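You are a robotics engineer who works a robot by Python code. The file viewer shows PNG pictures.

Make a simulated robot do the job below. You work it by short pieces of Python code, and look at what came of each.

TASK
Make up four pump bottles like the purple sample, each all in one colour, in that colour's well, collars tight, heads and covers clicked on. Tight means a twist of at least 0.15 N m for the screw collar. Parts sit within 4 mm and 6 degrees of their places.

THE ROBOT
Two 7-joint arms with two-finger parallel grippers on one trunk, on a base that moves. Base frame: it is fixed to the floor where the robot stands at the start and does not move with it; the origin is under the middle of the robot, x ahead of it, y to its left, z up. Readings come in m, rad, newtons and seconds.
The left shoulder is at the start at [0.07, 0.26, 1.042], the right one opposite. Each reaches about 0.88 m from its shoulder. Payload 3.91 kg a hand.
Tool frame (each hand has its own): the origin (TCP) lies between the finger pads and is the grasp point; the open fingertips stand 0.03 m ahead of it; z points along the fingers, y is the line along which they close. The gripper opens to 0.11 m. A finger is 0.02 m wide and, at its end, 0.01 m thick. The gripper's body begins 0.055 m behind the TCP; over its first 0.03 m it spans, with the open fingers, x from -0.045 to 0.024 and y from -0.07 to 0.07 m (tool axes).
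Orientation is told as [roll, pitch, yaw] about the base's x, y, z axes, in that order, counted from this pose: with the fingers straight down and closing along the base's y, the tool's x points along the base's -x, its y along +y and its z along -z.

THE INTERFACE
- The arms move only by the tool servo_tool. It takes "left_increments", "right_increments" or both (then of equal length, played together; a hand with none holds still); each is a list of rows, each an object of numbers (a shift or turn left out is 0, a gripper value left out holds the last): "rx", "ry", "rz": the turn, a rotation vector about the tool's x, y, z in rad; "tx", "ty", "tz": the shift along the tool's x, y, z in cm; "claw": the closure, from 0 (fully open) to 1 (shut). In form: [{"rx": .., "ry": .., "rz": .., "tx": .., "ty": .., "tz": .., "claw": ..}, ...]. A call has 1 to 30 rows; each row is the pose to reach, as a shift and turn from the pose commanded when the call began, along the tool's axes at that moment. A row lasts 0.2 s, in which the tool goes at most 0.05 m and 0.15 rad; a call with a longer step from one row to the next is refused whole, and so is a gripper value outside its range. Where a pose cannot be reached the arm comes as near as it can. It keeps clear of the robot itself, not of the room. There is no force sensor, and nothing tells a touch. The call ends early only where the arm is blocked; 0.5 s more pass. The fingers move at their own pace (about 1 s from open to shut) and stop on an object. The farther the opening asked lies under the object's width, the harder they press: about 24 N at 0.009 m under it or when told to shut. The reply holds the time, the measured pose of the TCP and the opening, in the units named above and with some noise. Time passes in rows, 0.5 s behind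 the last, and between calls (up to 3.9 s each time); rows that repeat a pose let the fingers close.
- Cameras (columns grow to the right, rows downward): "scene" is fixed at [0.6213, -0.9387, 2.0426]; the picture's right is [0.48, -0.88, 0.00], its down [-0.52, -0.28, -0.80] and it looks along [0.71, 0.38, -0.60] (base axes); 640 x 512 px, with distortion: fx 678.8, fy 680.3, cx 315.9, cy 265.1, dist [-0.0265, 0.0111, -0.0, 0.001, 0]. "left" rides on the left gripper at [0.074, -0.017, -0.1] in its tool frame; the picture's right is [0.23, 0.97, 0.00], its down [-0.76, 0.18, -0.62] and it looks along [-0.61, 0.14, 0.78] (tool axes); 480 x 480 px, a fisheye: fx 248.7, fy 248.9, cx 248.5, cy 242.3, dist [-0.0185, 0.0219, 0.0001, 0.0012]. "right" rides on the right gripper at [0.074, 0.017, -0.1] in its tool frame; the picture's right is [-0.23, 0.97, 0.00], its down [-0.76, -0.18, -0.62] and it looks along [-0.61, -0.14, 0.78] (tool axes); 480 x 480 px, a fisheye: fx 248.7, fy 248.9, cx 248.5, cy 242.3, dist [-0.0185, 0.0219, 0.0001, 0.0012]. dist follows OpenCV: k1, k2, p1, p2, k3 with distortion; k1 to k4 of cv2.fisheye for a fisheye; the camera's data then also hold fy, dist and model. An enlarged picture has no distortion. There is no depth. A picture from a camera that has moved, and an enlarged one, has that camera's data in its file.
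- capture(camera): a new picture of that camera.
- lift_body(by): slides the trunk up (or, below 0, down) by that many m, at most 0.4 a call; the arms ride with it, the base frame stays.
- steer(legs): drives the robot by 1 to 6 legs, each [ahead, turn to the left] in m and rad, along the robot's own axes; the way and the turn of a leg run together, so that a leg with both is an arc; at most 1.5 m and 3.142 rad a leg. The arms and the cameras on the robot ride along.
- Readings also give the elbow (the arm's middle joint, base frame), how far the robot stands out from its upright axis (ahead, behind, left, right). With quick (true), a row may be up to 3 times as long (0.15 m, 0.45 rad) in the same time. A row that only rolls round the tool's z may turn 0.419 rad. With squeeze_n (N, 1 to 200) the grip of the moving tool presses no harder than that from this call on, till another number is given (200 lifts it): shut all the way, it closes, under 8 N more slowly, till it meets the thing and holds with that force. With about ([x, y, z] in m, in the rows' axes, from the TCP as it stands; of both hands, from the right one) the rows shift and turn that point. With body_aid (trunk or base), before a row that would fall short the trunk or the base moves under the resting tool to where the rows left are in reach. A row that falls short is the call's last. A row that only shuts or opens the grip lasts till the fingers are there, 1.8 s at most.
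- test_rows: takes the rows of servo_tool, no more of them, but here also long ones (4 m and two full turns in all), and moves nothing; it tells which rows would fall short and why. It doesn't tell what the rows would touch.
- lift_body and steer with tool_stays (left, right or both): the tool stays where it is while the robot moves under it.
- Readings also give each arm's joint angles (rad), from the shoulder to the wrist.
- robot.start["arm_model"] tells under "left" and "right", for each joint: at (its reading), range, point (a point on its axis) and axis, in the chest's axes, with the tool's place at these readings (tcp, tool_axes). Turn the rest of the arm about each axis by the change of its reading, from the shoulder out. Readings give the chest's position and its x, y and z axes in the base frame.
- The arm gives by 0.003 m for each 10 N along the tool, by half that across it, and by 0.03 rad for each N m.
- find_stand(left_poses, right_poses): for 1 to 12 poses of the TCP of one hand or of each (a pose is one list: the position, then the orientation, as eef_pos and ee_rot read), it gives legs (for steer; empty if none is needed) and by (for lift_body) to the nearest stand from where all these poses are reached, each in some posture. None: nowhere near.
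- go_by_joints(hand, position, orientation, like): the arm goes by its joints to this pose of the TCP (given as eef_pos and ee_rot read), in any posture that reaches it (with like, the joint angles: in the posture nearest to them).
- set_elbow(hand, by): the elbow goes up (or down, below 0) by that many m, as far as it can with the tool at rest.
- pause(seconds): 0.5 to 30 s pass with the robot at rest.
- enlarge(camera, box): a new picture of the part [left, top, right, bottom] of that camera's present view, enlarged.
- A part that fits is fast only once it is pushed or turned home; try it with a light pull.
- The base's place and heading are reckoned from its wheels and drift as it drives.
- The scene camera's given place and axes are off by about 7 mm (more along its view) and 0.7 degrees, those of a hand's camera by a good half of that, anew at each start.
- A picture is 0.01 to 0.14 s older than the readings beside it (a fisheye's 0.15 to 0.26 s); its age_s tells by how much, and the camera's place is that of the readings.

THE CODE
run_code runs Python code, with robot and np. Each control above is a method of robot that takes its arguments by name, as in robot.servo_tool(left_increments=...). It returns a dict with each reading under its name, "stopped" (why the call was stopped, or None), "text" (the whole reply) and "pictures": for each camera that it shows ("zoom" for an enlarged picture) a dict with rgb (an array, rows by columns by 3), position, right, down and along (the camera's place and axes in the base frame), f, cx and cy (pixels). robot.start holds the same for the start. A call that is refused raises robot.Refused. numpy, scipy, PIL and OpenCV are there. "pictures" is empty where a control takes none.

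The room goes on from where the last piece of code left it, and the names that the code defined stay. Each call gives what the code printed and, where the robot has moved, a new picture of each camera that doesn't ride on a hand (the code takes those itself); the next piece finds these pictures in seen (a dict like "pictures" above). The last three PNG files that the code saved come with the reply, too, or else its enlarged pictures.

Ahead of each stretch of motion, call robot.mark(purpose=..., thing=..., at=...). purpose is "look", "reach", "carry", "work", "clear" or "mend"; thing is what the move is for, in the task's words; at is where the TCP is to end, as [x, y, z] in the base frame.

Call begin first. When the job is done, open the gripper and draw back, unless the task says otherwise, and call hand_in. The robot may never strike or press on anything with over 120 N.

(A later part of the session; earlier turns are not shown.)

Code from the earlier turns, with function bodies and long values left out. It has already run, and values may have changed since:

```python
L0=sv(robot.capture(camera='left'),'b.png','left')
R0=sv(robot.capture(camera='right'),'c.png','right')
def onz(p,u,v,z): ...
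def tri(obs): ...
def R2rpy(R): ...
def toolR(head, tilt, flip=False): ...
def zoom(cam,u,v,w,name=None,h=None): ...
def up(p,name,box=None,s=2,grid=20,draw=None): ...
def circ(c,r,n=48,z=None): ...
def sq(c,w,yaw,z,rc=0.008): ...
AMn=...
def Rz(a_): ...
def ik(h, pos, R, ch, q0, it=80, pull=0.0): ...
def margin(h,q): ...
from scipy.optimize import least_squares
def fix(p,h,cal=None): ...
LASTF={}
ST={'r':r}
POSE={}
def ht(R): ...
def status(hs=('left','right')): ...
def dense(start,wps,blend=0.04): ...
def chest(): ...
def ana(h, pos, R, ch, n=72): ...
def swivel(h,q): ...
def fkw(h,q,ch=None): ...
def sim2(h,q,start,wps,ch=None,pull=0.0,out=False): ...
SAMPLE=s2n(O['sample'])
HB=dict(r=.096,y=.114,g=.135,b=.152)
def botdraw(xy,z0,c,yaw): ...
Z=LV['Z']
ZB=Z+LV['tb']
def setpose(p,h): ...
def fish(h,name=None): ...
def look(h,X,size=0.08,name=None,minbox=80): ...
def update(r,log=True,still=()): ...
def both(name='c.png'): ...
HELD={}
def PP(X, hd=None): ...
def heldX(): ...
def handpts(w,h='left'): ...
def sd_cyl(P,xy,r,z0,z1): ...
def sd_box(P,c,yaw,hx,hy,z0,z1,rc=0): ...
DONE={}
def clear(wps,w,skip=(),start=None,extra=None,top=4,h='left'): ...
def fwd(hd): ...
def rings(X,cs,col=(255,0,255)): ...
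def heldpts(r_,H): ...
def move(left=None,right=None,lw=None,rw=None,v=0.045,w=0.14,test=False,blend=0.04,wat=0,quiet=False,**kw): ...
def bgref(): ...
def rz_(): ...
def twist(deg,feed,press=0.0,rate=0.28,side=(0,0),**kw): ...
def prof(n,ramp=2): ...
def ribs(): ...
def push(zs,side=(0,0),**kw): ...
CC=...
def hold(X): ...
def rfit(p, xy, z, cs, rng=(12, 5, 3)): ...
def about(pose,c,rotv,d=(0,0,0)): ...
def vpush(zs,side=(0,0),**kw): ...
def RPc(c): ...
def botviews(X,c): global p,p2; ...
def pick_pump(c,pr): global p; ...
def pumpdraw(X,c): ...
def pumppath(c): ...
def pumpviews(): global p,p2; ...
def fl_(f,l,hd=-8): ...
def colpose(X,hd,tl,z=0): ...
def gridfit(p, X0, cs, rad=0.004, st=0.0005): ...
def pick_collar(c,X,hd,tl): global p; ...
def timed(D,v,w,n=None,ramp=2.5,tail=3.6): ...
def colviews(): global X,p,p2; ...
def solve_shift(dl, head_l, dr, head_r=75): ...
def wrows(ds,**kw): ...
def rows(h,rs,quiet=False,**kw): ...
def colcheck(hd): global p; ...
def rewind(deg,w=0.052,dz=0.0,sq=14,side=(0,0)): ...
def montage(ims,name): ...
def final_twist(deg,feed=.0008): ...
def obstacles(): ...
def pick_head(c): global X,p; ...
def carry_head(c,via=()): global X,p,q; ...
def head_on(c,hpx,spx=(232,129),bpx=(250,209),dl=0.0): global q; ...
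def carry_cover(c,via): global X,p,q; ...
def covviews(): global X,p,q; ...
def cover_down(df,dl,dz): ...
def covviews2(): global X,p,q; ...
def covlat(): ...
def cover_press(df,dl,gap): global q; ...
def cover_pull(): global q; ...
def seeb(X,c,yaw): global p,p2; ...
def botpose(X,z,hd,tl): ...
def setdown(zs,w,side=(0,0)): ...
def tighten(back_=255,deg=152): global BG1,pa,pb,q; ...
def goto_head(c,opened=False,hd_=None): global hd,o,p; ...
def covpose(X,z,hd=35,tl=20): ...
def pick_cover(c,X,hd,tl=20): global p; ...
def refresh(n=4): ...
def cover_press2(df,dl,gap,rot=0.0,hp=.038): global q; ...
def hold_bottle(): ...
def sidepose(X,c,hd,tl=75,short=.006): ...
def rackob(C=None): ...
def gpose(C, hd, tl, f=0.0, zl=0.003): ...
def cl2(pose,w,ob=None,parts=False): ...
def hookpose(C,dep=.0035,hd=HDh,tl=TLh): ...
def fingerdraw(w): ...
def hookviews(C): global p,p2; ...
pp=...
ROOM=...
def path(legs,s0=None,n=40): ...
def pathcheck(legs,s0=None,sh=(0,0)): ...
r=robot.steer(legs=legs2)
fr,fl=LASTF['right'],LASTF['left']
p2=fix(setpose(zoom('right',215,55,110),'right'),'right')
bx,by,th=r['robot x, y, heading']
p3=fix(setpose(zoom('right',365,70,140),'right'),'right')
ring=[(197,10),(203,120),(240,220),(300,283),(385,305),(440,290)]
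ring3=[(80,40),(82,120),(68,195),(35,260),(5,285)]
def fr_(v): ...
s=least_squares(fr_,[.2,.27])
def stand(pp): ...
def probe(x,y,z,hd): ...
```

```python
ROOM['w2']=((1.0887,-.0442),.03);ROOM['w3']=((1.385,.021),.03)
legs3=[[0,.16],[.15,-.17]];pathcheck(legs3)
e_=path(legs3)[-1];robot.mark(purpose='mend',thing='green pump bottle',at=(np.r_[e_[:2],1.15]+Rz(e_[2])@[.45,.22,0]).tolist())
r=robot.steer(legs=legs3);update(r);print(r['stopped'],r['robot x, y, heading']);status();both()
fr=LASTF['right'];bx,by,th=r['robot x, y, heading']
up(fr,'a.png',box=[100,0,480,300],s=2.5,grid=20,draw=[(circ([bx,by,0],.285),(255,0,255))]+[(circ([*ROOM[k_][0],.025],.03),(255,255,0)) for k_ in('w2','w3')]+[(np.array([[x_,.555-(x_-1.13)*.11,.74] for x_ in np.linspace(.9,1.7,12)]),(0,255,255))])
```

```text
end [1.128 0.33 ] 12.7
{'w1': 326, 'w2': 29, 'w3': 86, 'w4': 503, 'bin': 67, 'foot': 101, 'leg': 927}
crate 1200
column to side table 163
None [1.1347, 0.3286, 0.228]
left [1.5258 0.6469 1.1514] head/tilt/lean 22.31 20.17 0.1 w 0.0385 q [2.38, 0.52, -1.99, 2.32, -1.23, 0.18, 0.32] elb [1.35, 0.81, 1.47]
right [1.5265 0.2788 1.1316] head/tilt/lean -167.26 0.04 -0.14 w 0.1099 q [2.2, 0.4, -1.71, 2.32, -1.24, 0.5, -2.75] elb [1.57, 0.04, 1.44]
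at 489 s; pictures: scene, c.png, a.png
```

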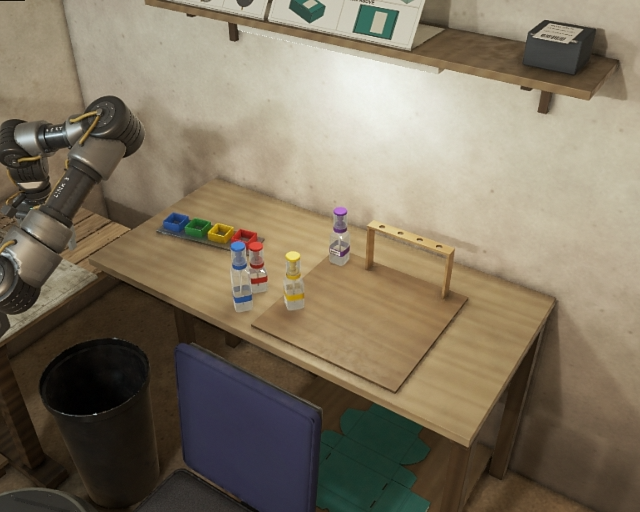

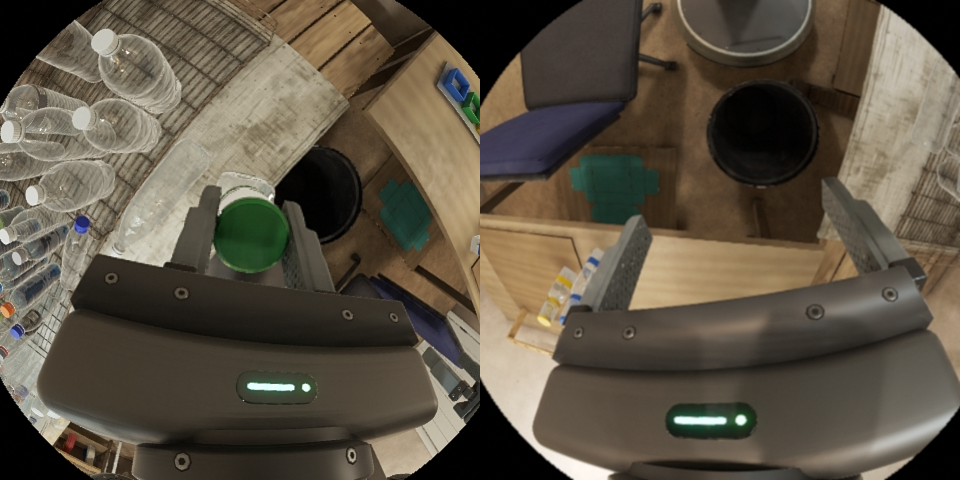

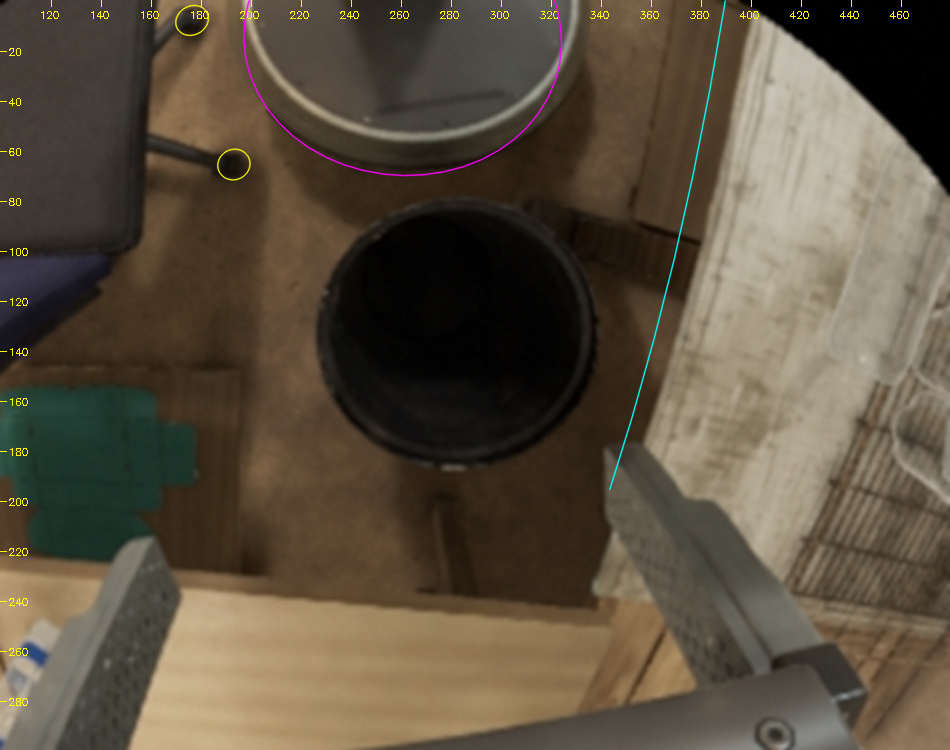

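```python
legs4=[[0,np.radians(-73)-th]];pathcheck(legs4)
e_=path(legs4)[-1];robot.mark(purpose='carry',thing='green pump bottle',at=(np.r_[e_[:2],1.15]+Rz(e_[2])@[.45,.22,0]).tolist())
r=robot.steer(legs=legs4);update(r);print(r['stopped'],r['robot x, y, heading']);status();both()
```

```text
end [1.135 0.329] -73.0
{'w1': 372, 'w2': 60, 'w3': 81, 'w4': 501, 'bin': 60, 'foot': 97, 'leg': 923}
crate 1289
column to side table 51
None [1.1305, 0.3339, -1.307]
left [ 1.4639 -0.0493  1.1499] head/tilt/lean -65.44 20.09 0.05 w 0.0385 q [2.38, 0.52, -1.99, 2.32, -1.23, 0.18, 0.32] elb [1.62, 0.14, 1.47]
right [ 1.0955 -0.0656  1.1314] head/tilt/lean 105.01 0.11 -0.03 w 0.1099 q [2.2, 0.4, -1.71, 2.32, -1.24, 0.5, -2.75] elb [0.86, -0.12, 1.44]
at 522 s; pictures: scene, c.png
```

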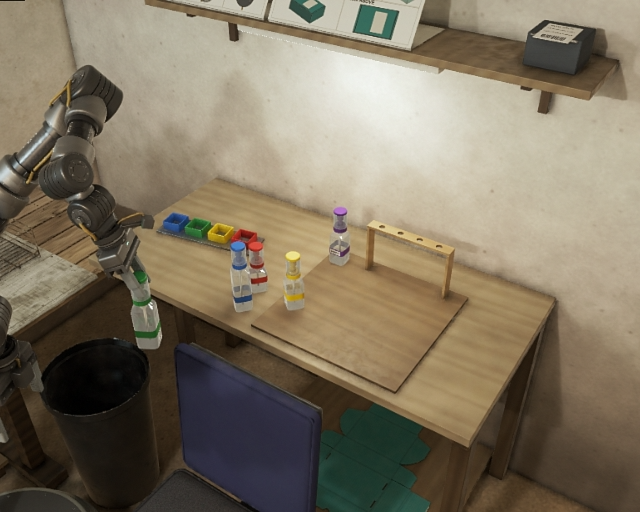

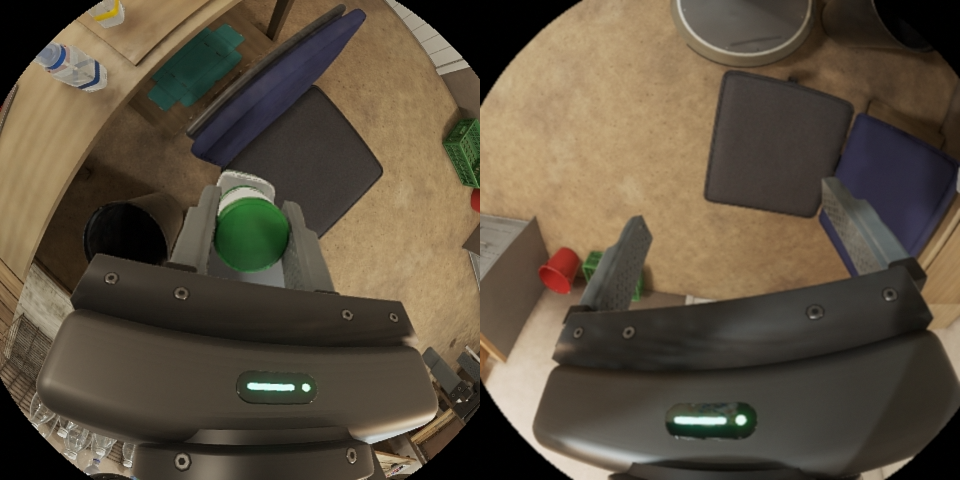

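```python
S=robot.capture(camera='scene')['pictures']['scene'];X=heldX();print(X)
ps=zoom('scene',143,305,130);off_s=np.array([-.028,-.0115,.024])
up(ps,'a.png',s=1.5,grid=40)
p=look('left',X+[0,0,.12],.09);up(p,'b.png',s=1.5,grid=40,draw=botdraw(X[:2],X[2],'g',ht(POSE['left'][1])[0])[3:]+rings(X+[0,0,HB['g']+.003],CC)+[(sq(X[:2],.0505,ht(POSE['left'][1])[0],X[2]+HB['g']-.036,.01),(0,255,0))])
Xb_=np.r_[DONE['b'],Z];p2=look('left',Xb_+[0,0,.1],.3);up(p2,'c.png',s=2,grid=40,draw=botdraw(Xb_[:2],Z,'b',45)[3:]+rings(Xb_+[0,0,HB['b']+.003],CC))
```

```text
[ 1.4639 -0.0496  0.964 ]
at 522 s; pictures: a.png, b.png, c.png
```

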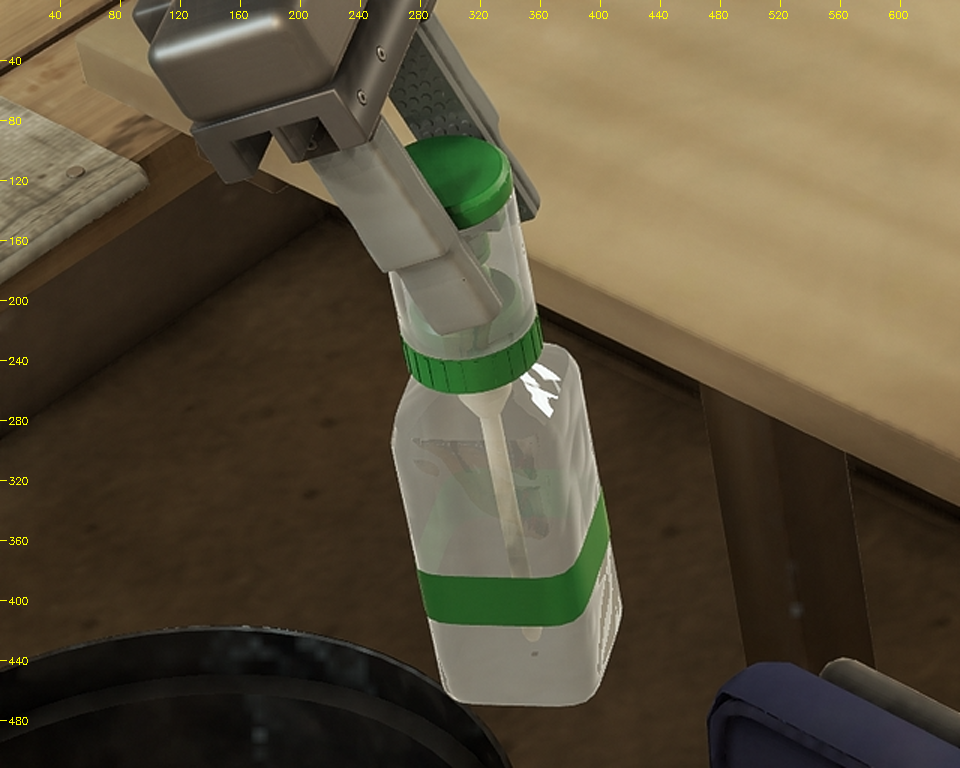

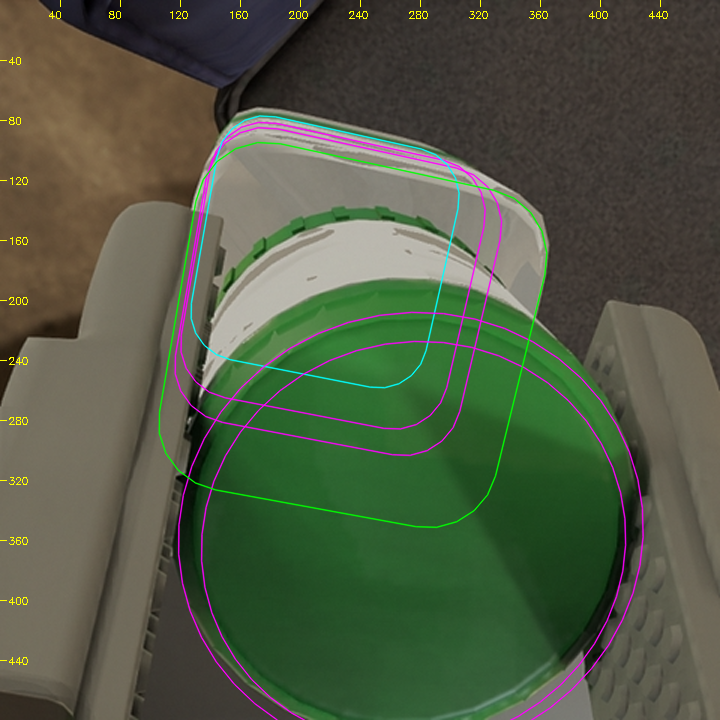

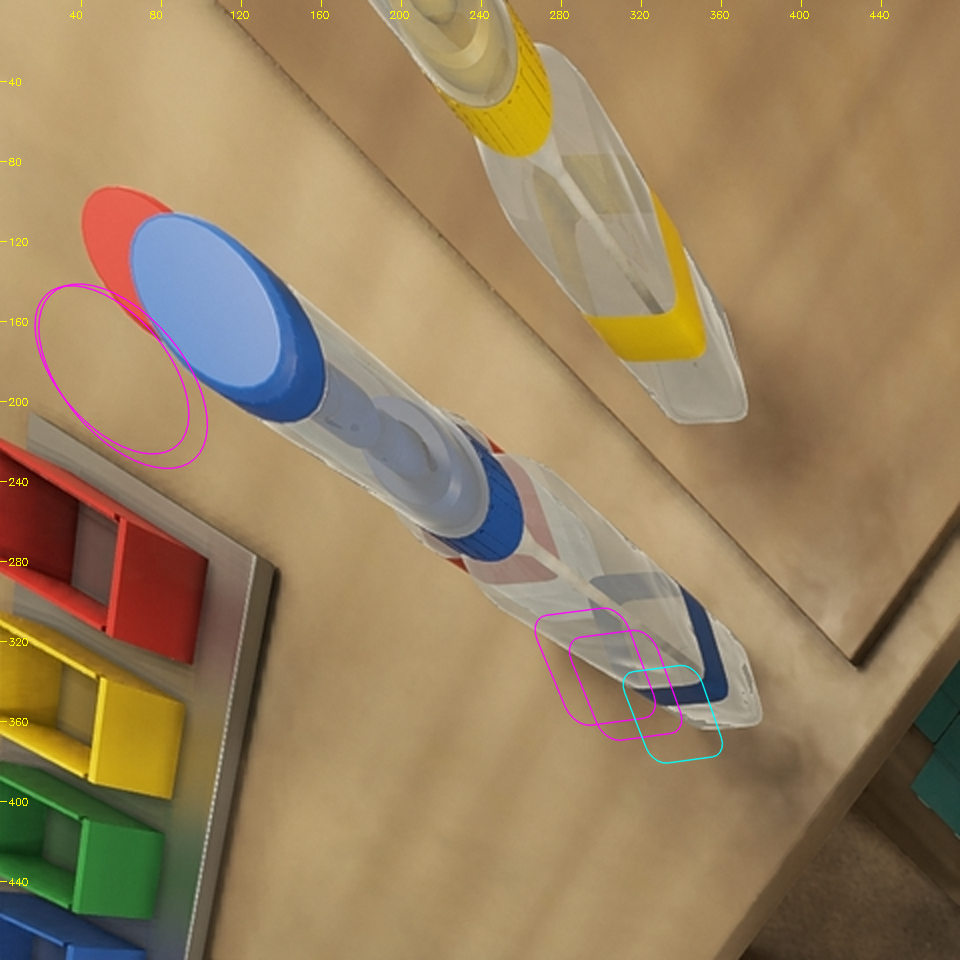

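```python
HELD['off']=HELD['off']+HELD['R'].T@np.r_[.0019*fwd(HELD['hd']),0]
bt=onz(p2,103,149,Z+HB['b']+.059);print('blue',bt,bt[:2]-DONE['b'],'board corner',onz(p2,426,330,ZB))
WT=Z+.032
print('red well near corners',onz(p2,103,279,WT-.026),onz(p2,96,331,WT-.026),'top',onz(p2,59,256,WT),onz(p2,54,316,WT))
print('green near corners',onz(p2,82,416,WT-.026),onz(p2,75,459,WT-.026),'top',onz(p2,41,408,WT),onz(p2,35,456,WT))
SH_=bt[:2]-DONE['b']
WELL={k_:np.array(v_)+SH_ for k_,v_ in dict(b=(2.088,.38),g=(2.096,.296),y=(2.104,.212),r=(2.112,.127)).items()};print(WELL)
WY=5.7
wl=[PP([1.62,.14,.95],-35),PP([1.88,.262,.90],0),PP([*(WELL['g']-.075*fwd(WY)),Z+.065],WY)]
for c_ in DONE: DONE[c_]=DONE[c_]+SH_
SAMPLE=np.array(SAMPLE[:2])+SH_
print(clear(wl,.04,('other',),extra=heldpts(.03,.19)))
move(left=wl+[PP([*WELL['g'],Z+.045],WY),PP([*WELL['g'],Z+.006],WY)],test=True)
q_,e,Q=sim2('left',np.array(ST['r']['left_joint angles']),POSE['left'],wl+[PP([*WELL['g'],Z+.045],WY),PP([*WELL['g'],Z+.006],WY)],out=True);print(Q[::4].round(2))
```

```text
blue [ 1.8333 -0.0704  1.0132] [-0.0168 -0.0342] board corner [ 1.769  -0.134   0.8084]
red well near corners [2.0784 0.0519 0.8047] [2.0746 0.1116 0.8047] top [2.0835 0.0509 0.8307] [2.0788 0.1129 0.8307]
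green near corners [2.07   0.2224 0.8047] [2.0674 0.2847 0.8047] top [2.0751 0.2238 0.8307] [2.0723 0.2883 0.8307]
{'b': array([2.0712, 0.3458]), 'g': array([2.0792, 0.2618]), 'y': array([2.0872, 0.1778]), 'r': array([2.0952, 0.0928])}
[('table', 65), ('done_b', 219), ('done_r', 255), ('board', 284)]
left 21 rows; sim [ 2.3155  1.4409 -2.5359  0.8051 -1.2103 -0.0236 -0.8074] 0.45962298509360344
left hand would fall short: row 4, 5, 6, 7, 8, 9, 10, 11, 12, 13, 14, 15, 16, 17, 18, 19, 20, 21 (row 4: joint 4 at its end (1 is at the shoulder); short by 0.037 m and 0.087 rad; another posture of the arm reaches the last pose; with body_aid the robot looks for a place from which the rows are in reach)
[[ 2.39  0.54 -2.    2.34 -1.23  0.18  0.34]
 [ 2.85  0.45 -2.56  2.5  -0.77  0.2   0.43]
 [ 2.96  0.96 -2.56  2.5  -1.33  0.36  0.32]
 [ 2.96  1.01 -2.56  2.5  -1.42  0.35  0.52]
 [ 2.96  1.01 -2.56  2.5  -1.42  0.24  0.99]
 [ 2.96  1.03 -2.56  2.5  -1.42  0.24  1.12]
 [ 2.96  1.07 -2.56  2.5  -1.42  0.22  1.  ]
 [ 2.32  1.44 -2.54  0.8  -1.21 -0.02 -0.81]]
at 522 s; pictures: scene
```

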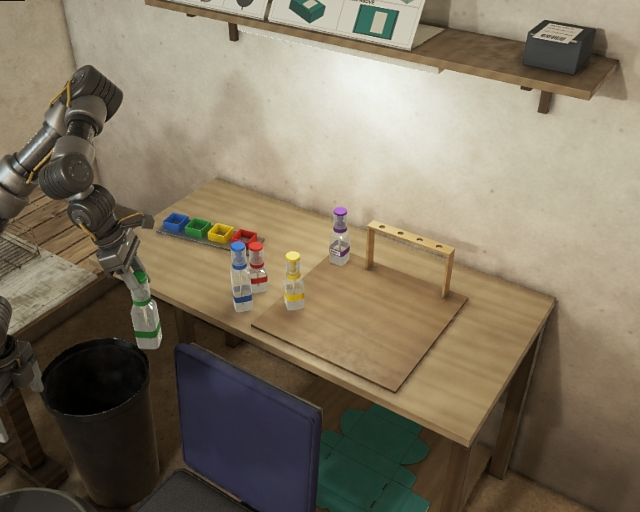

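```python
WELL={k_:v_+[.012,-.002] for k_,v_ in WELL.items()}
BRL,BRR=np.array([1.56,-.055]),np.array([1.53,-.48])
_ob2=obstacles
def obstacles():
    ob={}
    for c_,xy in DONE.items():
        z0=ZBASE[c_];ob['done_'+c_]=lambda P,xy=xy,c_=c_,z0=z0:np.minimum(sd_box(P,xy,DYAW[c_],.0255,.0255,z0,z0+HB[c_]-.015,.008),sd_cyl(P,xy,.021,z0,z0+HB[c_]+.060))
    for c_,xy in WELL.items(): ob['well_'+c_]=lambda P,xy=xy:sd_box(P,xy,WY,.032,.032,Z,Z+.033)
    ob['sample']=lambda P:np.minimum(sd_cyl(P,SAMPLE,.032,Z,ZB+.12),sd_cyl(P,SAMPLE,.021,Z,ZB+.185))
    ob['table']=lambda P:sd_box(P,np.array([2.057,-0.156])+SH_,-5.1,.31,.635,Z-.03,Z)
    ob['board']=lambda P:sd_box(P,np.array([1.985,-0.345])+SH_,-5.3,.225,.23,Z,ZB)
    ob['backrest']=lambda P:sd_box(P,(BRL+BRR)/2,-4,.05,.235,.4,.895)
    return ob
ZBASE=dict(r=Z,b=Z,y=ZB);DYAW=dict(r=45,b=45,y=45)
def armpts(q,h='left'):
    P=fkw(h,q)[2];return np.concatenate([np.linspace(P[i],P[j],8) for i,j in[(1,3),(3,5)]])
def armclear(wl,start=None,q0=None):
    q_,e,Q=sim2('left',np.array(ST['r']['left_joint angles']) if q0 is None else q0,start or POSE['left'],wl,out=True);ob=obstacles()
    best={k_:min(f_(armpts(q)).min() for q in Q)-.06 for k_,f_ in ob.items()}
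    return 'q end',q_.round(2).tolist(),'err %.4f'%e,'min margin %.2f'%min(margin('left',q) for q in Q),[(k_,round(v_*1e3)) for k_,v_ in sorted(best.items(),key=lambda t:t[1])[:3]]
hovG=PP([*(WELL['g']-.075*fwd(WY)),Z+.065],WY);endG=[PP([*WELL['g'],Z+.045],WY),PP([*WELL['g'],Z+.006],WY)]
C_={'A':[PP([1.62,-.04,.96],-55),PP([1.77,.05,.92],-35),PP([1.92,.19,.885],-10),hovG],
    'B':[PP([1.64,-.06,.96],-65),PP([1.77,.05,.92],-55),PP([1.92,.18,.885],-25),hovG]}
for nm,wl in C_.items():
    print(nm,clear(wl,.04,('other',),extra=heldpts(.03,.19)),armclear(wl+endG));move(left=wl+endG,test=True,blend=.07)
```

```text
A [('well_g', 35), ('well_y', 49), ('well_b', 50), ('backrest', 59)] ('q end', [2.19, 1.38, -2.55, 0.71, -1.14, 0.11, -0.8], 'err 0.1663', 'min margin 0.01', [('done_b', 224), ('well_g', 279), ('well_y', 283)])
left 21 rows; sim [ 2.1911  1.3781 -2.5512  0.7098 -1.1445  0.1113 -0.7982] 0.16625119515001038
left hand would fall short: row 10, 11, 12, 13, 14, 15, 16, 17, 18, 19, 20, 21 (row 10: joint 3, 5 at its end (1 is at the shoulder); short by 0.039 m and 0.087 rad; another posture of the arm reaches the last pose; with body_aid the robot looks for a place from which the rows are in reach)
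B [('well_g', 35), ('well_y', 49), ('well_b', 50), ('backrest', 61)] ('q end', [2.19, 1.38, -2.55, 0.71, -1.14, 0.11, -0.8], 'err 0.1794', 'min margin 0.01', [('done_b', 251), ('well_g', 279), ('well_y', 283)])
left 22 rows; sim [ 2.1911  1.3781 -2.5511  0.7098 -1.1445  0.1113 -0.7983] 0.17937915293976192
left hand would fall short: row 10, 11, 12, 13, 14, 15, 16, 17, 18, 19, 20, 21, 22 (row 10: joint 3, 5 at its end (1 is at the shoulder); short by 0.022 m and 0.052 rad; another posture of the arm reaches the last pose; with body_aid the robot looks for a place from which the rows are in reach)
at 522 s; pictures: scene
```

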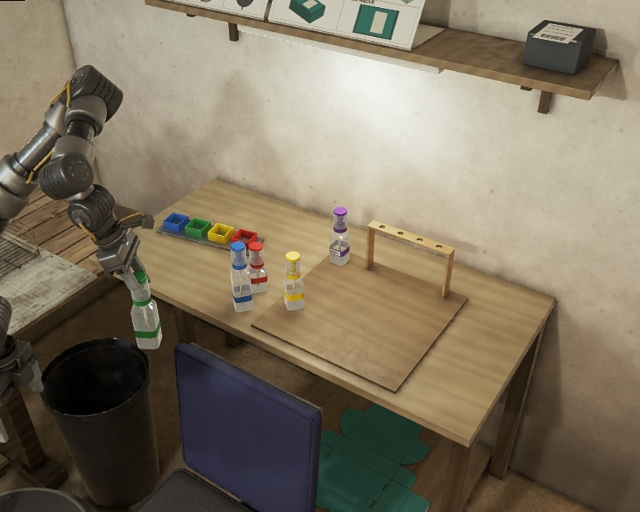

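```python
print(AMn['left']['rng'].round(2).tolist())
def PT(X,hd,dt):
    # like PP, but the hand leans dt degrees more (the TCP keeps its place)
    x,R=PP(X,hd);return (x,toolR(hd,ht(R)[1]+dt))
def fam(pose,ch=None):
    S_=ana('left',*pose,ch or chest())
    if not len(S_): return None
    S_=S_[(S_[:,2]<-.8)&(S_[:,1]<1.6)&(S_[:,0]>.3)&(S_[:,4]<.6)]
    if not len(S_): return None
    m_=np.array([margin('left',q) for q in S_]);return m_.max().round(2),S_[m_.argmax()].round(2).tolist()
for X_,hd_ in[([1.62,-.04,.96],-55),([1.77,.05,.92],-35),([1.85,.12,.89],-22),([1.92,.19,.875],-10),([2.016,.252,.864],5.7),([2.091,.26,.845],5.7),([2.091,.26,.805],5.7)]:
    print(X_,hd_)
    for dt in(0,10,20,30): print('   ',dt,fam(PT(X_,hd_,dt)))
```

```text
[[-1.15, 2.97], [-0.4, 2.57], [-2.57, 2.57], [0.03, 2.51], [-1.47, 1.47], [-2.01, 2.01], [-3.0, 3.0]]
[1.62, -0.04, 0.96] -55
    0 (0.21, [2.54, 0.81, -2.35, 2.18, -1.21, 0.15, -0.01])
    10 (0.2, [2.55, 0.81, -2.36, 2.31, -1.21, -0.06, 0.1])
    20 (0.08, [2.57, 0.76, -2.42, 2.43, -1.2, -0.3, 0.24])
    30 None
[1.77, 0.05, 0.92] -35
    0 (0.02, [2.67, 1.19, -2.52, 2.06, -1.45, 0.0, -0.16])
    10 (0.01, [2.7, 1.21, -2.55, 2.2, -1.45, -0.2, -0.05])
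    20 None
    30 None
[1.85, 0.12, 0.89] -22
    0 None
    10 None
    20 None
    30 None
[1.92, 0.19, 0.875] -10
    0 None
    10 None
    20 None
    30 None
[2.016, 0.252, 0.864] 5.7
    0 None
    10 None
    20 None
    30 None
[2.091, 0.26, 0.845] 5.7
    0 (0.17, [2.21, 1.37, -2.35, 0.61, -1.3, -0.02, -0.95])
    10 (0.17, [2.52, 1.56, -2.37, 0.95, -1.29, -0.44, -0.88])
    20 None
    30 None
[2.091, 0.26, 0.805] 5.7
    0 (0.26, [2.06, 1.4, -2.3, 0.67, -1.2, 0.03, -0.87])
    10 (0.3, [2.19, 1.57, -2.22, 0.98, -1.17, -0.36, -0.82])
    20 None
    30 None
at 522 s; pictures: none, as the robot has not moved
```

```python
qs=np.array(ST['r']['left_joint angles']);qe=np.array([2.21,1.37,-2.35,0.61,-1.3,-0.02,-0.95])
def btilt(R): return np.degrees(np.arccos((R@HELD['R'].T)[2,2]))
Hb=np.r_[handpts(.04),heldpts(.03,.19)];ob=obstacles()
for t in np.linspace(0,1,11):
    x,R,P=fkw('left',qs+(qe-qs)*t);Pp=Hb@R.T+x;d_={k_:f_(Pp).min() for k_,f_ in ob.items()};k_=min(d_,key=d_.get)
    print('%.1f'%t,'tcp',x.round(3),'base',(x+R@HELD['off']).round(3),ht(R),'bottle tilt %.1f'%btilt(R),k_,round(d_[k_]*1e3))
for nm,g in[('hover',hovG),('over',endG[0]),('in',endG[1])]:
    S_=ana('left',*g,chest());sw=np.array([swivel('left',q) for q in S_]);m_=np.array([margin('left',q) for q in S_]);print(nm)
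    for a_ in range(-180,180,30):
        i=np.where((sw>=a_)&(sw<a_+30))[0]
        if len(i): j=i[m_[i].argmax()];print('  ',a_,S_[j].round(2),'m%.2f'%m_[j])
```

```text
0.0 tcp [ 1.462 -0.052  1.15 ] base [ 1.463 -0.053  0.964] (-65.53, 20.04, 0.03) bottle tilt 0.2 backrest 71
0.1 tcp [ 1.503 -0.093  1.165] base [ 1.493 -0.106  0.98 ] (-59.84, 21.53, 4.62) bottle tilt 4.8 backrest 83
0.2 tcp [ 1.561 -0.124  1.177] base [ 1.546 -0.148  0.993] (-53.72, 22.91, 8.28) bottle tilt 8.6 backrest 94
0.3 tcp [ 1.633 -0.14   1.183] base [ 1.616 -0.174  1.001] (-47.13, 24.0, 10.92) bottle tilt 11.4 backrest 101
0.4 tcp [ 1.714 -0.139  1.18 ] base [ 1.7  -0.18  1.  ] (-40.1, 24.66, 12.5) bottle tilt 13.1 done_b 116
0.5 tcp [ 1.799 -0.119  1.17 ] base [ 1.789 -0.162  0.989] (-32.69, 24.81, 12.99) bottle tilt 13.6 done_b 44
0.6 tcp [ 1.882 -0.078  1.151] base [ 1.878 -0.12   0.97 ] (-25.01, 24.47, 12.36) bottle tilt 12.9 done_b 11
0.7 tcp [ 1.957 -0.016  1.126] base [ 1.959 -0.053  0.944] (-17.19, 23.71, 10.63) bottle tilt 11.1 done_r -9
0.8 tcp [2.019 0.063 1.095] base [2.025 0.036 0.911] (-9.39, 22.66, 7.84) bottle tilt 8.2 well_r 83
0.9 tcp [2.064 0.158 1.062] base [2.07  0.144 0.877] (-1.72, 21.44, 4.08) bottle tilt 4.2 well_y 43
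1.0 tcp [2.088 0.263 1.03 ] base [2.09  0.265 0.844] (5.73, 20.17, -0.54) bottle tilt 0.5 well_g 12
hover
   -60 [-0.9   2.47 -1.25  1.43  0.61  0.33  0.62] m0.09
   -30 [-0.52  2.33 -0.93  1.47 -0.08  0.4   0.22] m0.23
   0 [-0.16  2.09 -0.62  1.41 -0.76  0.28 -0.18] m0.47
   30 [-0.07  2.02 -0.55  1.38 -0.92  0.21 -0.27] m0.54
   60 [ 0.23  1.78 -0.36  1.27 -1.34 -0.07 -0.51] m0.12
over
   -180 [ 0.8   1.02  0.44  0.77  1.1  -1.69  2.44] m0.32
   -150 [ 1.02  1.01  0.43  0.6   1.31 -1.5   2.18] m0.16
   -120 [ 1.23  0.99  0.57  0.48  1.39 -1.19  1.99] m0.07
   -90 [ 1.61  0.95  1.26  0.52  1.37 -0.24  1.57] m0.10
   -60 [2.05 0.89 1.9  0.92 0.81 0.45 0.89] m0.65
   -30 [2.09 0.89 1.94 0.94 0.74 0.48 0.83] m0.63
   0 [-0.56  1.97 -0.31  0.93 -0.78  0.47 -0.39] m0.60
   30 [-0.62  1.86  0.07  0.8  -1.06  0.3  -0.65] m0.40
   60 [ 1.61  1.4  -1.22  0.46 -1.4  -0.49 -1.22] m0.06
   90 [ 0.81  1.29  0.41  0.51 -1.37 -1.3  -1.56] m0.09
   120 [ 0.7   1.17  0.81  0.66 -1.25 -1.59 -1.79] m0.22
   150 [ 0.67  1.12  0.91  0.74 -1.14 -1.67 -1.92] m0.32
in
   -180 [ 0.72  0.96  0.58  0.81  1.   -1.6   2.52] m0.40
   -150 [ 0.91  0.96  0.59  0.65  1.22 -1.43  2.24] m0.25
   -120 [ 1.12  0.95  0.73  0.53  1.32 -1.13  2.02] m0.14
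   -90 [ 1.52  0.94  1.41  0.57  1.29 -0.21  1.54] m0.17
   -60 [1.9  0.91 1.94 0.88 0.84 0.37 0.96] m0.62
   -30 [1.99 0.92 2.02 0.93 0.7  0.44 0.83] m0.54
   0 [-0.67  1.93 -0.27  0.93 -0.69  0.44 -0.33] m0.48
   30 [-0.74  1.83  0.12  0.82 -0.97  0.29 -0.6 ] m0.41
   60 [ 1.33  1.41 -1.06  0.51 -1.33 -0.41 -1.17] m0.13
   90 [ 0.62  1.26  0.47  0.55 -1.31 -1.19 -1.57] m0.16
   120 [ 0.54  1.11  0.9   0.73 -1.12 -1.53 -1.88] m0.35
   150 [ 0.54  1.08  0.94  0.77 -1.06 -1.57 -1.96] m0.40
at 522 s; pictures: none, as the robot has not moved
```

```python
gE=PP([*(WELL['y']+[-.004,0]),Z+.062],WY);r_=fam(gE);print(r_);qe=ik('left',*gE,chest(),np.array(r_[1]))[0]
Hs=np.r_[heldpts(.033,.19)[::5],handpts(.04)[::40]];ob=obstacles();obs_=[ob[k_] for k_ in('done_b','done_r','backrest','well_r','well_y','table')];need=[.055,.055,.055,.022,.022,.05]
N=9;lo,hi=AMn['left']['rng'].T;ch_=chest()
def res(v):
    Q=np.r_[[qs],v.reshape(N,7),[qe]];out=[(np.diff(Q,2,axis=0)*3).ravel(),(np.diff(Q,axis=0)*.5).ravel()];X_=[]
    for q in Q[1:-1]:
        x,R,P=fkw('left',q,ch_);Pp=Hs@R.T+x;X_.append(x)
        out+=[(R@HELD['R'].T)[:2,2]*1.0,np.maximum(0,.2-np.minimum(q-lo,hi-q))*8,[max(0,n_-f_(Pp).min())*30 for f_,n_ in zip(obs_,need)]]
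    out.append((np.diff(np.array([POSE['left'][0]]+X_+[gE[0]]),axis=0)*4).ravel())
    return np.concatenate(out)
Q0=np.linspace(qs,qe,N+2)[1:-1];Q0[:,1]+=.25*np.sin(np.linspace(0,np.pi,N+2)[1:-1]);Q0[:,3]+=.3*np.sin(np.linspace(0,np.pi,N+2)[1:-1])
s=least_squares(res,Q0.ravel(),max_nfev=40);Q=s.x.reshape(N,7);wl=[]
for q in Q:
    x,R,P=fkw('left',q);wl.append((x,R));Pp=Hb@R.T+x;d_={k_:f_(Pp).min() for k_,f_ in ob.items()};k_=min(d_,key=d_.get)
    print(q.round(2),'base',(x+R@HELD['off']).round(3),ht(R),'tilt %.1f'%btilt(R),k_,round(d_[k_]*1e3))
wl.append(gE);print(clear(wl,.04,('other',),extra=heldpts(.033,.19)),armclear(wl+endG));move(left=wl+endG,test=True)
```

```text
(0.05, [1.67, 1.16, -0.82, 0.09, -1.19, -0.9, -1.57])
[ 2.3   0.62 -2.04  2.09 -1.25  0.15  0.07] base [ 1.514 -0.105  0.96 ] (-62.08, 19.82, 2.32) tilt 2.4 backrest 64
[ 2.22  0.71 -2.06  1.86 -1.27  0.11 -0.17] base [ 1.585 -0.147  0.951] (-58.56, 20.47, 3.67) tilt 3.7 backrest 54
[ 2.13  0.79 -2.04  1.63 -1.27  0.06 -0.4 ] base [ 1.668 -0.175  0.937] (-54.93, 21.9, 4.21) tilt 4.5 backrest 57
[ 2.03  0.85 -1.97  1.39 -1.27 -0.   -0.61] base [ 1.759 -0.191  0.926] (-50.75, 24.5, 4.11) tilt 5.9 done_y 79
[ 1.94  0.9  -1.85  1.15 -1.27 -0.09 -0.8 ] base [ 1.853 -0.194  0.926] (-45.3, 28.15, 3.84) tilt 8.7 done_y -5
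[ 1.85  0.94 -1.69  0.91 -1.27 -0.2  -0.98] base [ 1.948 -0.174  0.932] (-37.82, 31.78, 3.71) tilt 12.1 done_y 6
[ 1.77  0.99 -1.5   0.68 -1.27 -0.34 -1.14] base [ 2.035 -0.105  0.924] (-27.42, 32.65, 2.54) tilt 12.6 done_r 56
[ 1.71  1.04 -1.29  0.47 -1.27 -0.51 -1.29] base [ 2.092 -0.012  0.909] (-16.23, 31.05, 1.32) tilt 10.9 well_r 83
[ 1.68  1.09 -1.06  0.27 -1.24 -0.7  -1.43] base [2.114 0.086 0.889] (-4.89, 27.29, 0.74) tilt 7.1 well_r 54
[('done_y', -19), ('well_y', 29), ('well_r', 34), ('well_g', 35)] ('q end', [2.18, 1.38, -2.53, 0.7, -1.15, 0.1, -0.81], 'err 0.0001', 'min margin 0.02', [('done_b', 198), ('done_r', 249), ('done_y', 254)])
left 26 rows; sim [ 2.1778  1.3803 -2.526   0.7049 -1.1507  0.1027 -0.8066] 0.00011846083152254055
every row is in reach
at 522 s; pictures: scene
```

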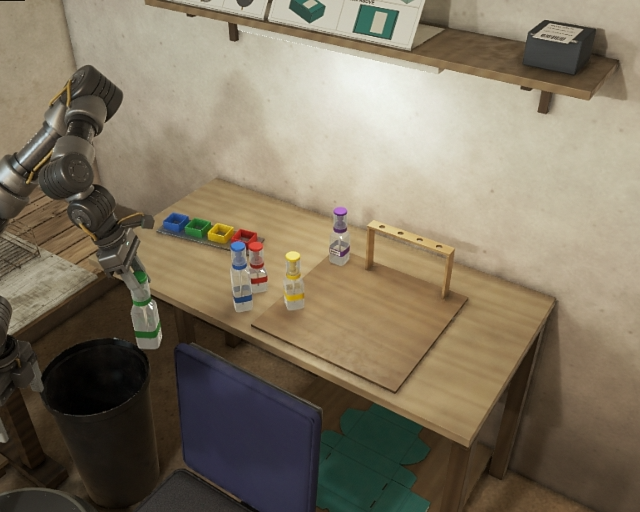

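```python
gE=PP([2.070,.175,Z+.062],WY);qe,e,_=ik('left',*gE,chest(),np.array([2.2,1.25,-2.35,.62,-1.25,0,-.9]),pull=.05);print(qe.round(2),e,margin('left',qe))
obs_=[ob[k_] for k_ in('done_b','done_r','done_y','backrest','well_r','well_y','table')];need=[.05,.05,.05,.055,.022,.022,.05]
ref=np.array([d_[0] for d_ in dense(POSE['left'],[PP([1.62,-.03,.96],-55),PP([1.77,.05,.92],-35),PP([1.92,.12,.885],-15),gE],.08)])[np.linspace(0,299,N+2).astype(int)][1:-1]
def res2(v):
    Q=v.reshape(N,7);return np.r_[res(v),np.concatenate([(fkw('left',q,ch_)[0]-x_)*WREF for q,x_ in zip(Q,ref)])]
Q0=np.linspace(qs,qe,N+2)[1:-1];Q0[:,1]+=.35*np.sin(np.linspace(0,np.pi,N+2)[1:-1]);Q0[:,3]+=.45*np.sin(np.linspace(0,np.pi,N+2)[1:-1])
for WREF in(20,3):
    s=least_squares(res2,Q0.ravel(),max_nfev=30);Q0=s.x.reshape(N,7)
wl=[]
for q in Q0:
    x,R,P=fkw('left',q);wl.append((x,R));Pp=Hb@R.T+x;d_={k_:f_(Pp).min() for k_,f_ in ob.items()};k_=min(d_,key=d_.get)
    print(q.round(2),'base',(x+R@HELD['off']).round(3),ht(R),'tilt %.1f'%btilt(R),k_,round(d_[k_]*1e3))
wl.append(gE);print(clear(wl,.04,('other',),extra=heldpts(.033,.19),top=6),armclear(wl+endG));move(left=wl+endG,test=True)
```

```text
[ 1.86  1.25 -1.72  0.54 -1.43 -0.28 -0.93] 8.106198286037721e-07 0.038527968855407435
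[ 2.36  0.77 -1.99  2.3  -1.25  0.15 -0.03] base [ 1.514 -0.057  0.964] (-72.34, 20.84, 3.11) tilt 3.2 backrest 67
[ 2.33  1.01 -1.98  2.25 -1.27  0.11 -0.35] base [ 1.568 -0.06   0.958] (-77.37, 24.06, 5.85) tilt 6.9 backrest 60
[ 2.29  1.23 -1.96  2.19 -1.27  0.06 -0.64] base [ 1.627 -0.061  0.947] (-79.23, 28.28, 7.69) tilt 11.0 backrest 49
[ 2.22  1.42 -1.94  2.09 -1.27  0.02 -0.87] base [ 1.693 -0.036  0.911] (-76.84, 28.96, 8.28) tilt 11.8 backrest 55
[ 2.13  1.55 -1.92  1.97 -1.28 -0.01 -1.04] base [1.757 0.003 0.871] (-71.14, 27.34, 8.33) tilt 10.8 done_b 51
[ 2.06  1.61 -1.88  1.79 -1.28 -0.06 -1.13] base [1.838 0.036 0.851] (-61.3, 26.54, 7.14) tilt 9.4 done_b 44
[ 2.    1.58 -1.84  1.55 -1.27 -0.11 -1.15] base [1.925 0.051 0.853] (-49.01, 27.04, 6.01) tilt 9.0 table 49
[ 1.94  1.5  -1.8   1.25 -1.26 -0.16 -1.11] base [2.008 0.078 0.853] (-33.09, 26.4, 4.75) tilt 7.7 well_r 44
[ 1.89  1.39 -1.77  0.91 -1.29 -0.21 -1.03] base [2.071 0.118 0.858] (-14.31, 25.18, 3.35) tilt 5.9 well_y 24
[('well_y', 24), ('well_r', 24), ('done_b', 33), ('well_g', 34), ('backrest', 39), ('table', 48)] ('q end', [2.09, 1.39, -2.37, 0.68, -1.18, 0.05, -0.85], 'err 0.0002', 'min margin 0.16', [('done_b', 215), ('done_r', 264), ('well_g', 279)])
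left 25 rows; sim [ 2.0938  1.3918 -2.3731  0.677  -1.1848  0.0511 -0.8541] 0.00017006861522626777
every row is in reach
at 522 s; pictures: scene
```

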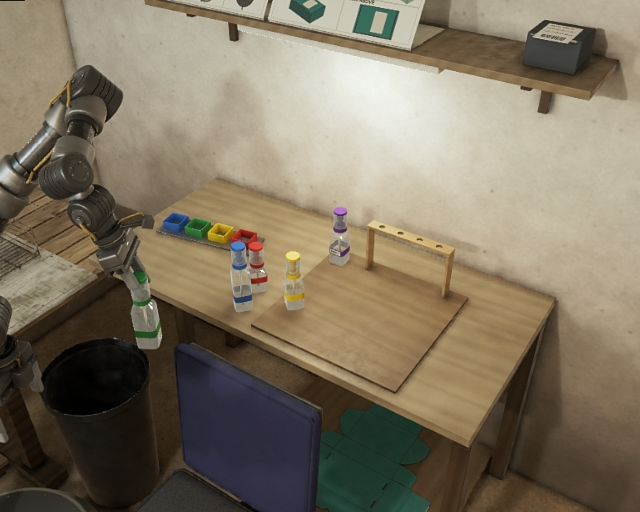

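```python
add=np.array([[0,0,.004],[0,0,.008],[0,.002,.012],[0,.006,.012],[-.004,.01,.012],[0,.012,.012],[0,.012,.01],[0,.005,.008],[0,0,.004]])
wl2=[(x+a_,R) for (x,R),a_ in zip(wl[:-1],add)]+[gE]
cl=clear(wl2,.04,('other',),extra=heldpts(.033,.19),top=6);print(cl,armclear(wl2+endG));assert cl[0][1]>20
robot.mark(purpose='carry',thing='green pump bottle',at=list(gE[0]))
move(left=wl2,v=.036,w=.11)
def wellsq(xy,w,z,yaw=None): return sq(xy,w,WY if yaw is None else yaw,z,.0005)
def welldraw(cs='bgyr'): return [(wellsq(WELL[k_],w_,z_),col_) for k_ in cs for w_,z_,col_ in[(WO,WT,(255,0,255)),(WI,WT,(255,0,255)),(WI,WF,(0,255,255))]]
WO,WI,WF=.063,.055,Z+.006
p=look('left',np.r_[WELL['g'],WT],.2);up(p,'a.png',s=2,grid=40,draw=welldraw());fish('right');both()
```

```text
[('well_y', 28), ('well_r', 30), ('well_g', 34), ('done_b', 44), ('backrest', 50), ('table', 58)] ('q end', [2.1, 1.39, -2.38, 0.68, -1.18, 0.05, -0.85], 'err 0.0002', 'min margin 0.08', [('done_b', 231), ('done_r', 275), ('well_g', 279)])
left n 27 err mm [-1.5 -1.5  0.4] deg [ 0.03 -0.22 -0.02]
left [2.0659 0.1732 1.047 ] head/tilt/lean 5.68 20.46 -0.01 w 0.0385 q [2.04, 1.24, -2.15, 0.66, -1.36, -0.06, -0.78] elb [1.78, 0.29, 1.29]
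at 528 s; pictures: scene, a.png, c.png
```

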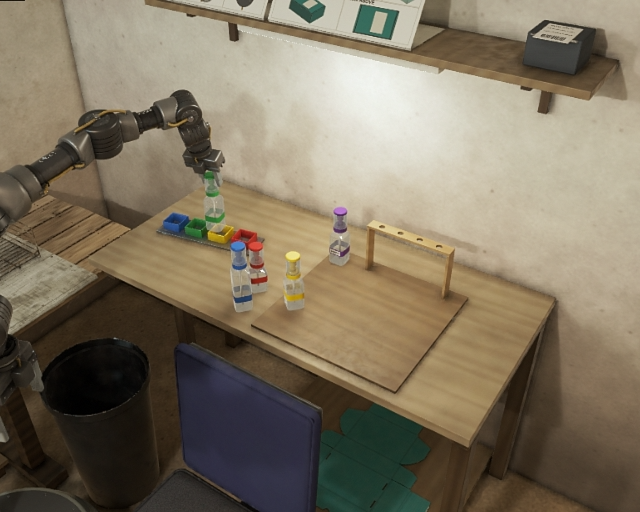

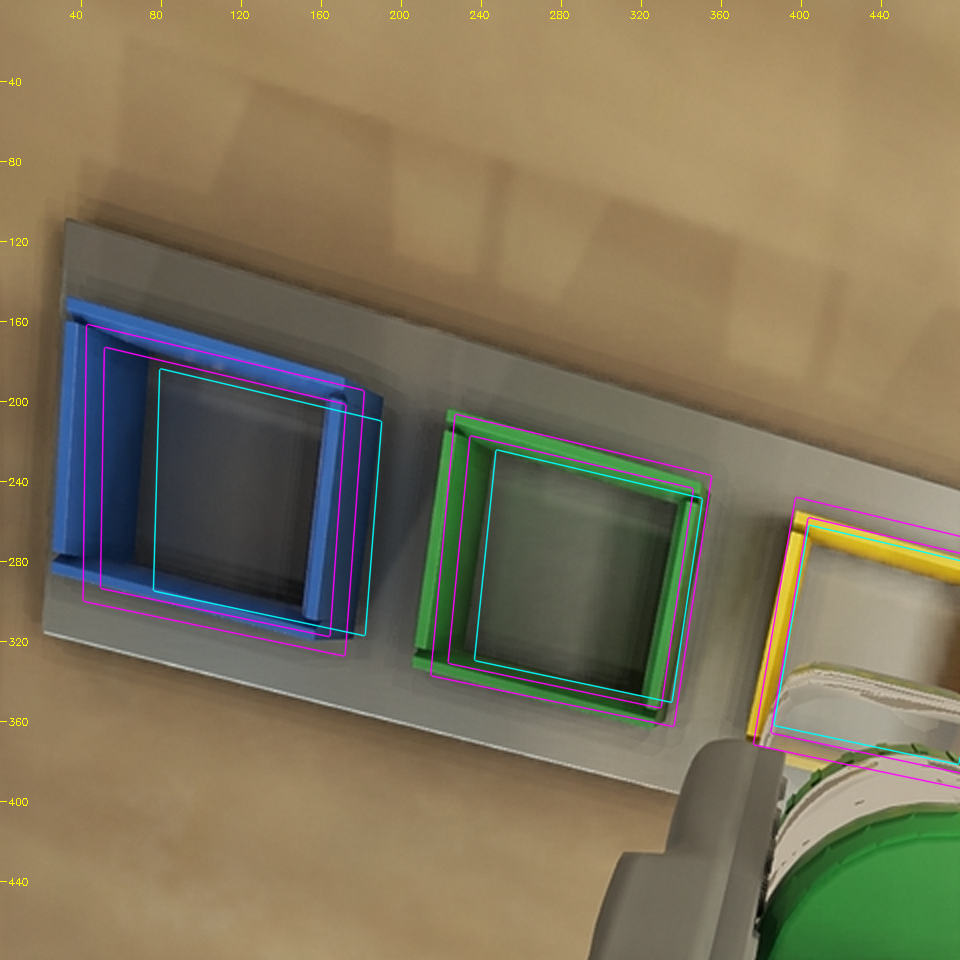

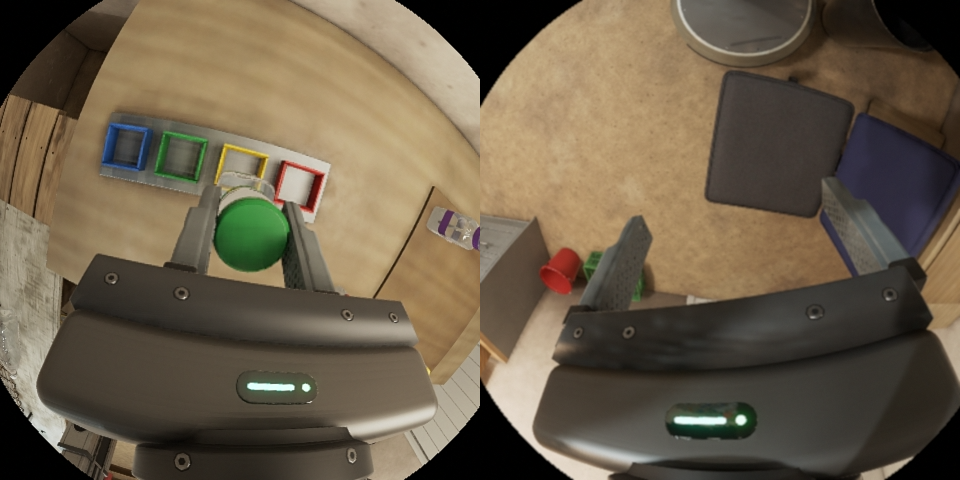

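```python
pw=p
pg=look('left',np.r_[WELL['g'],WT],.085,minbox=70);up(pg,'a.png',s=2,grid=40)
pr_=look('left',np.r_[(WELL['r']+WELL['y'])/2,WT],.18);up(pr_,'b.png',s=2,grid=40)
ps=zoom('scene',208,222,110);up(ps,'c.png',s=1.5,grid=40)
```

```text
at 528 s; pictures: a.png, b.png, c.png
```

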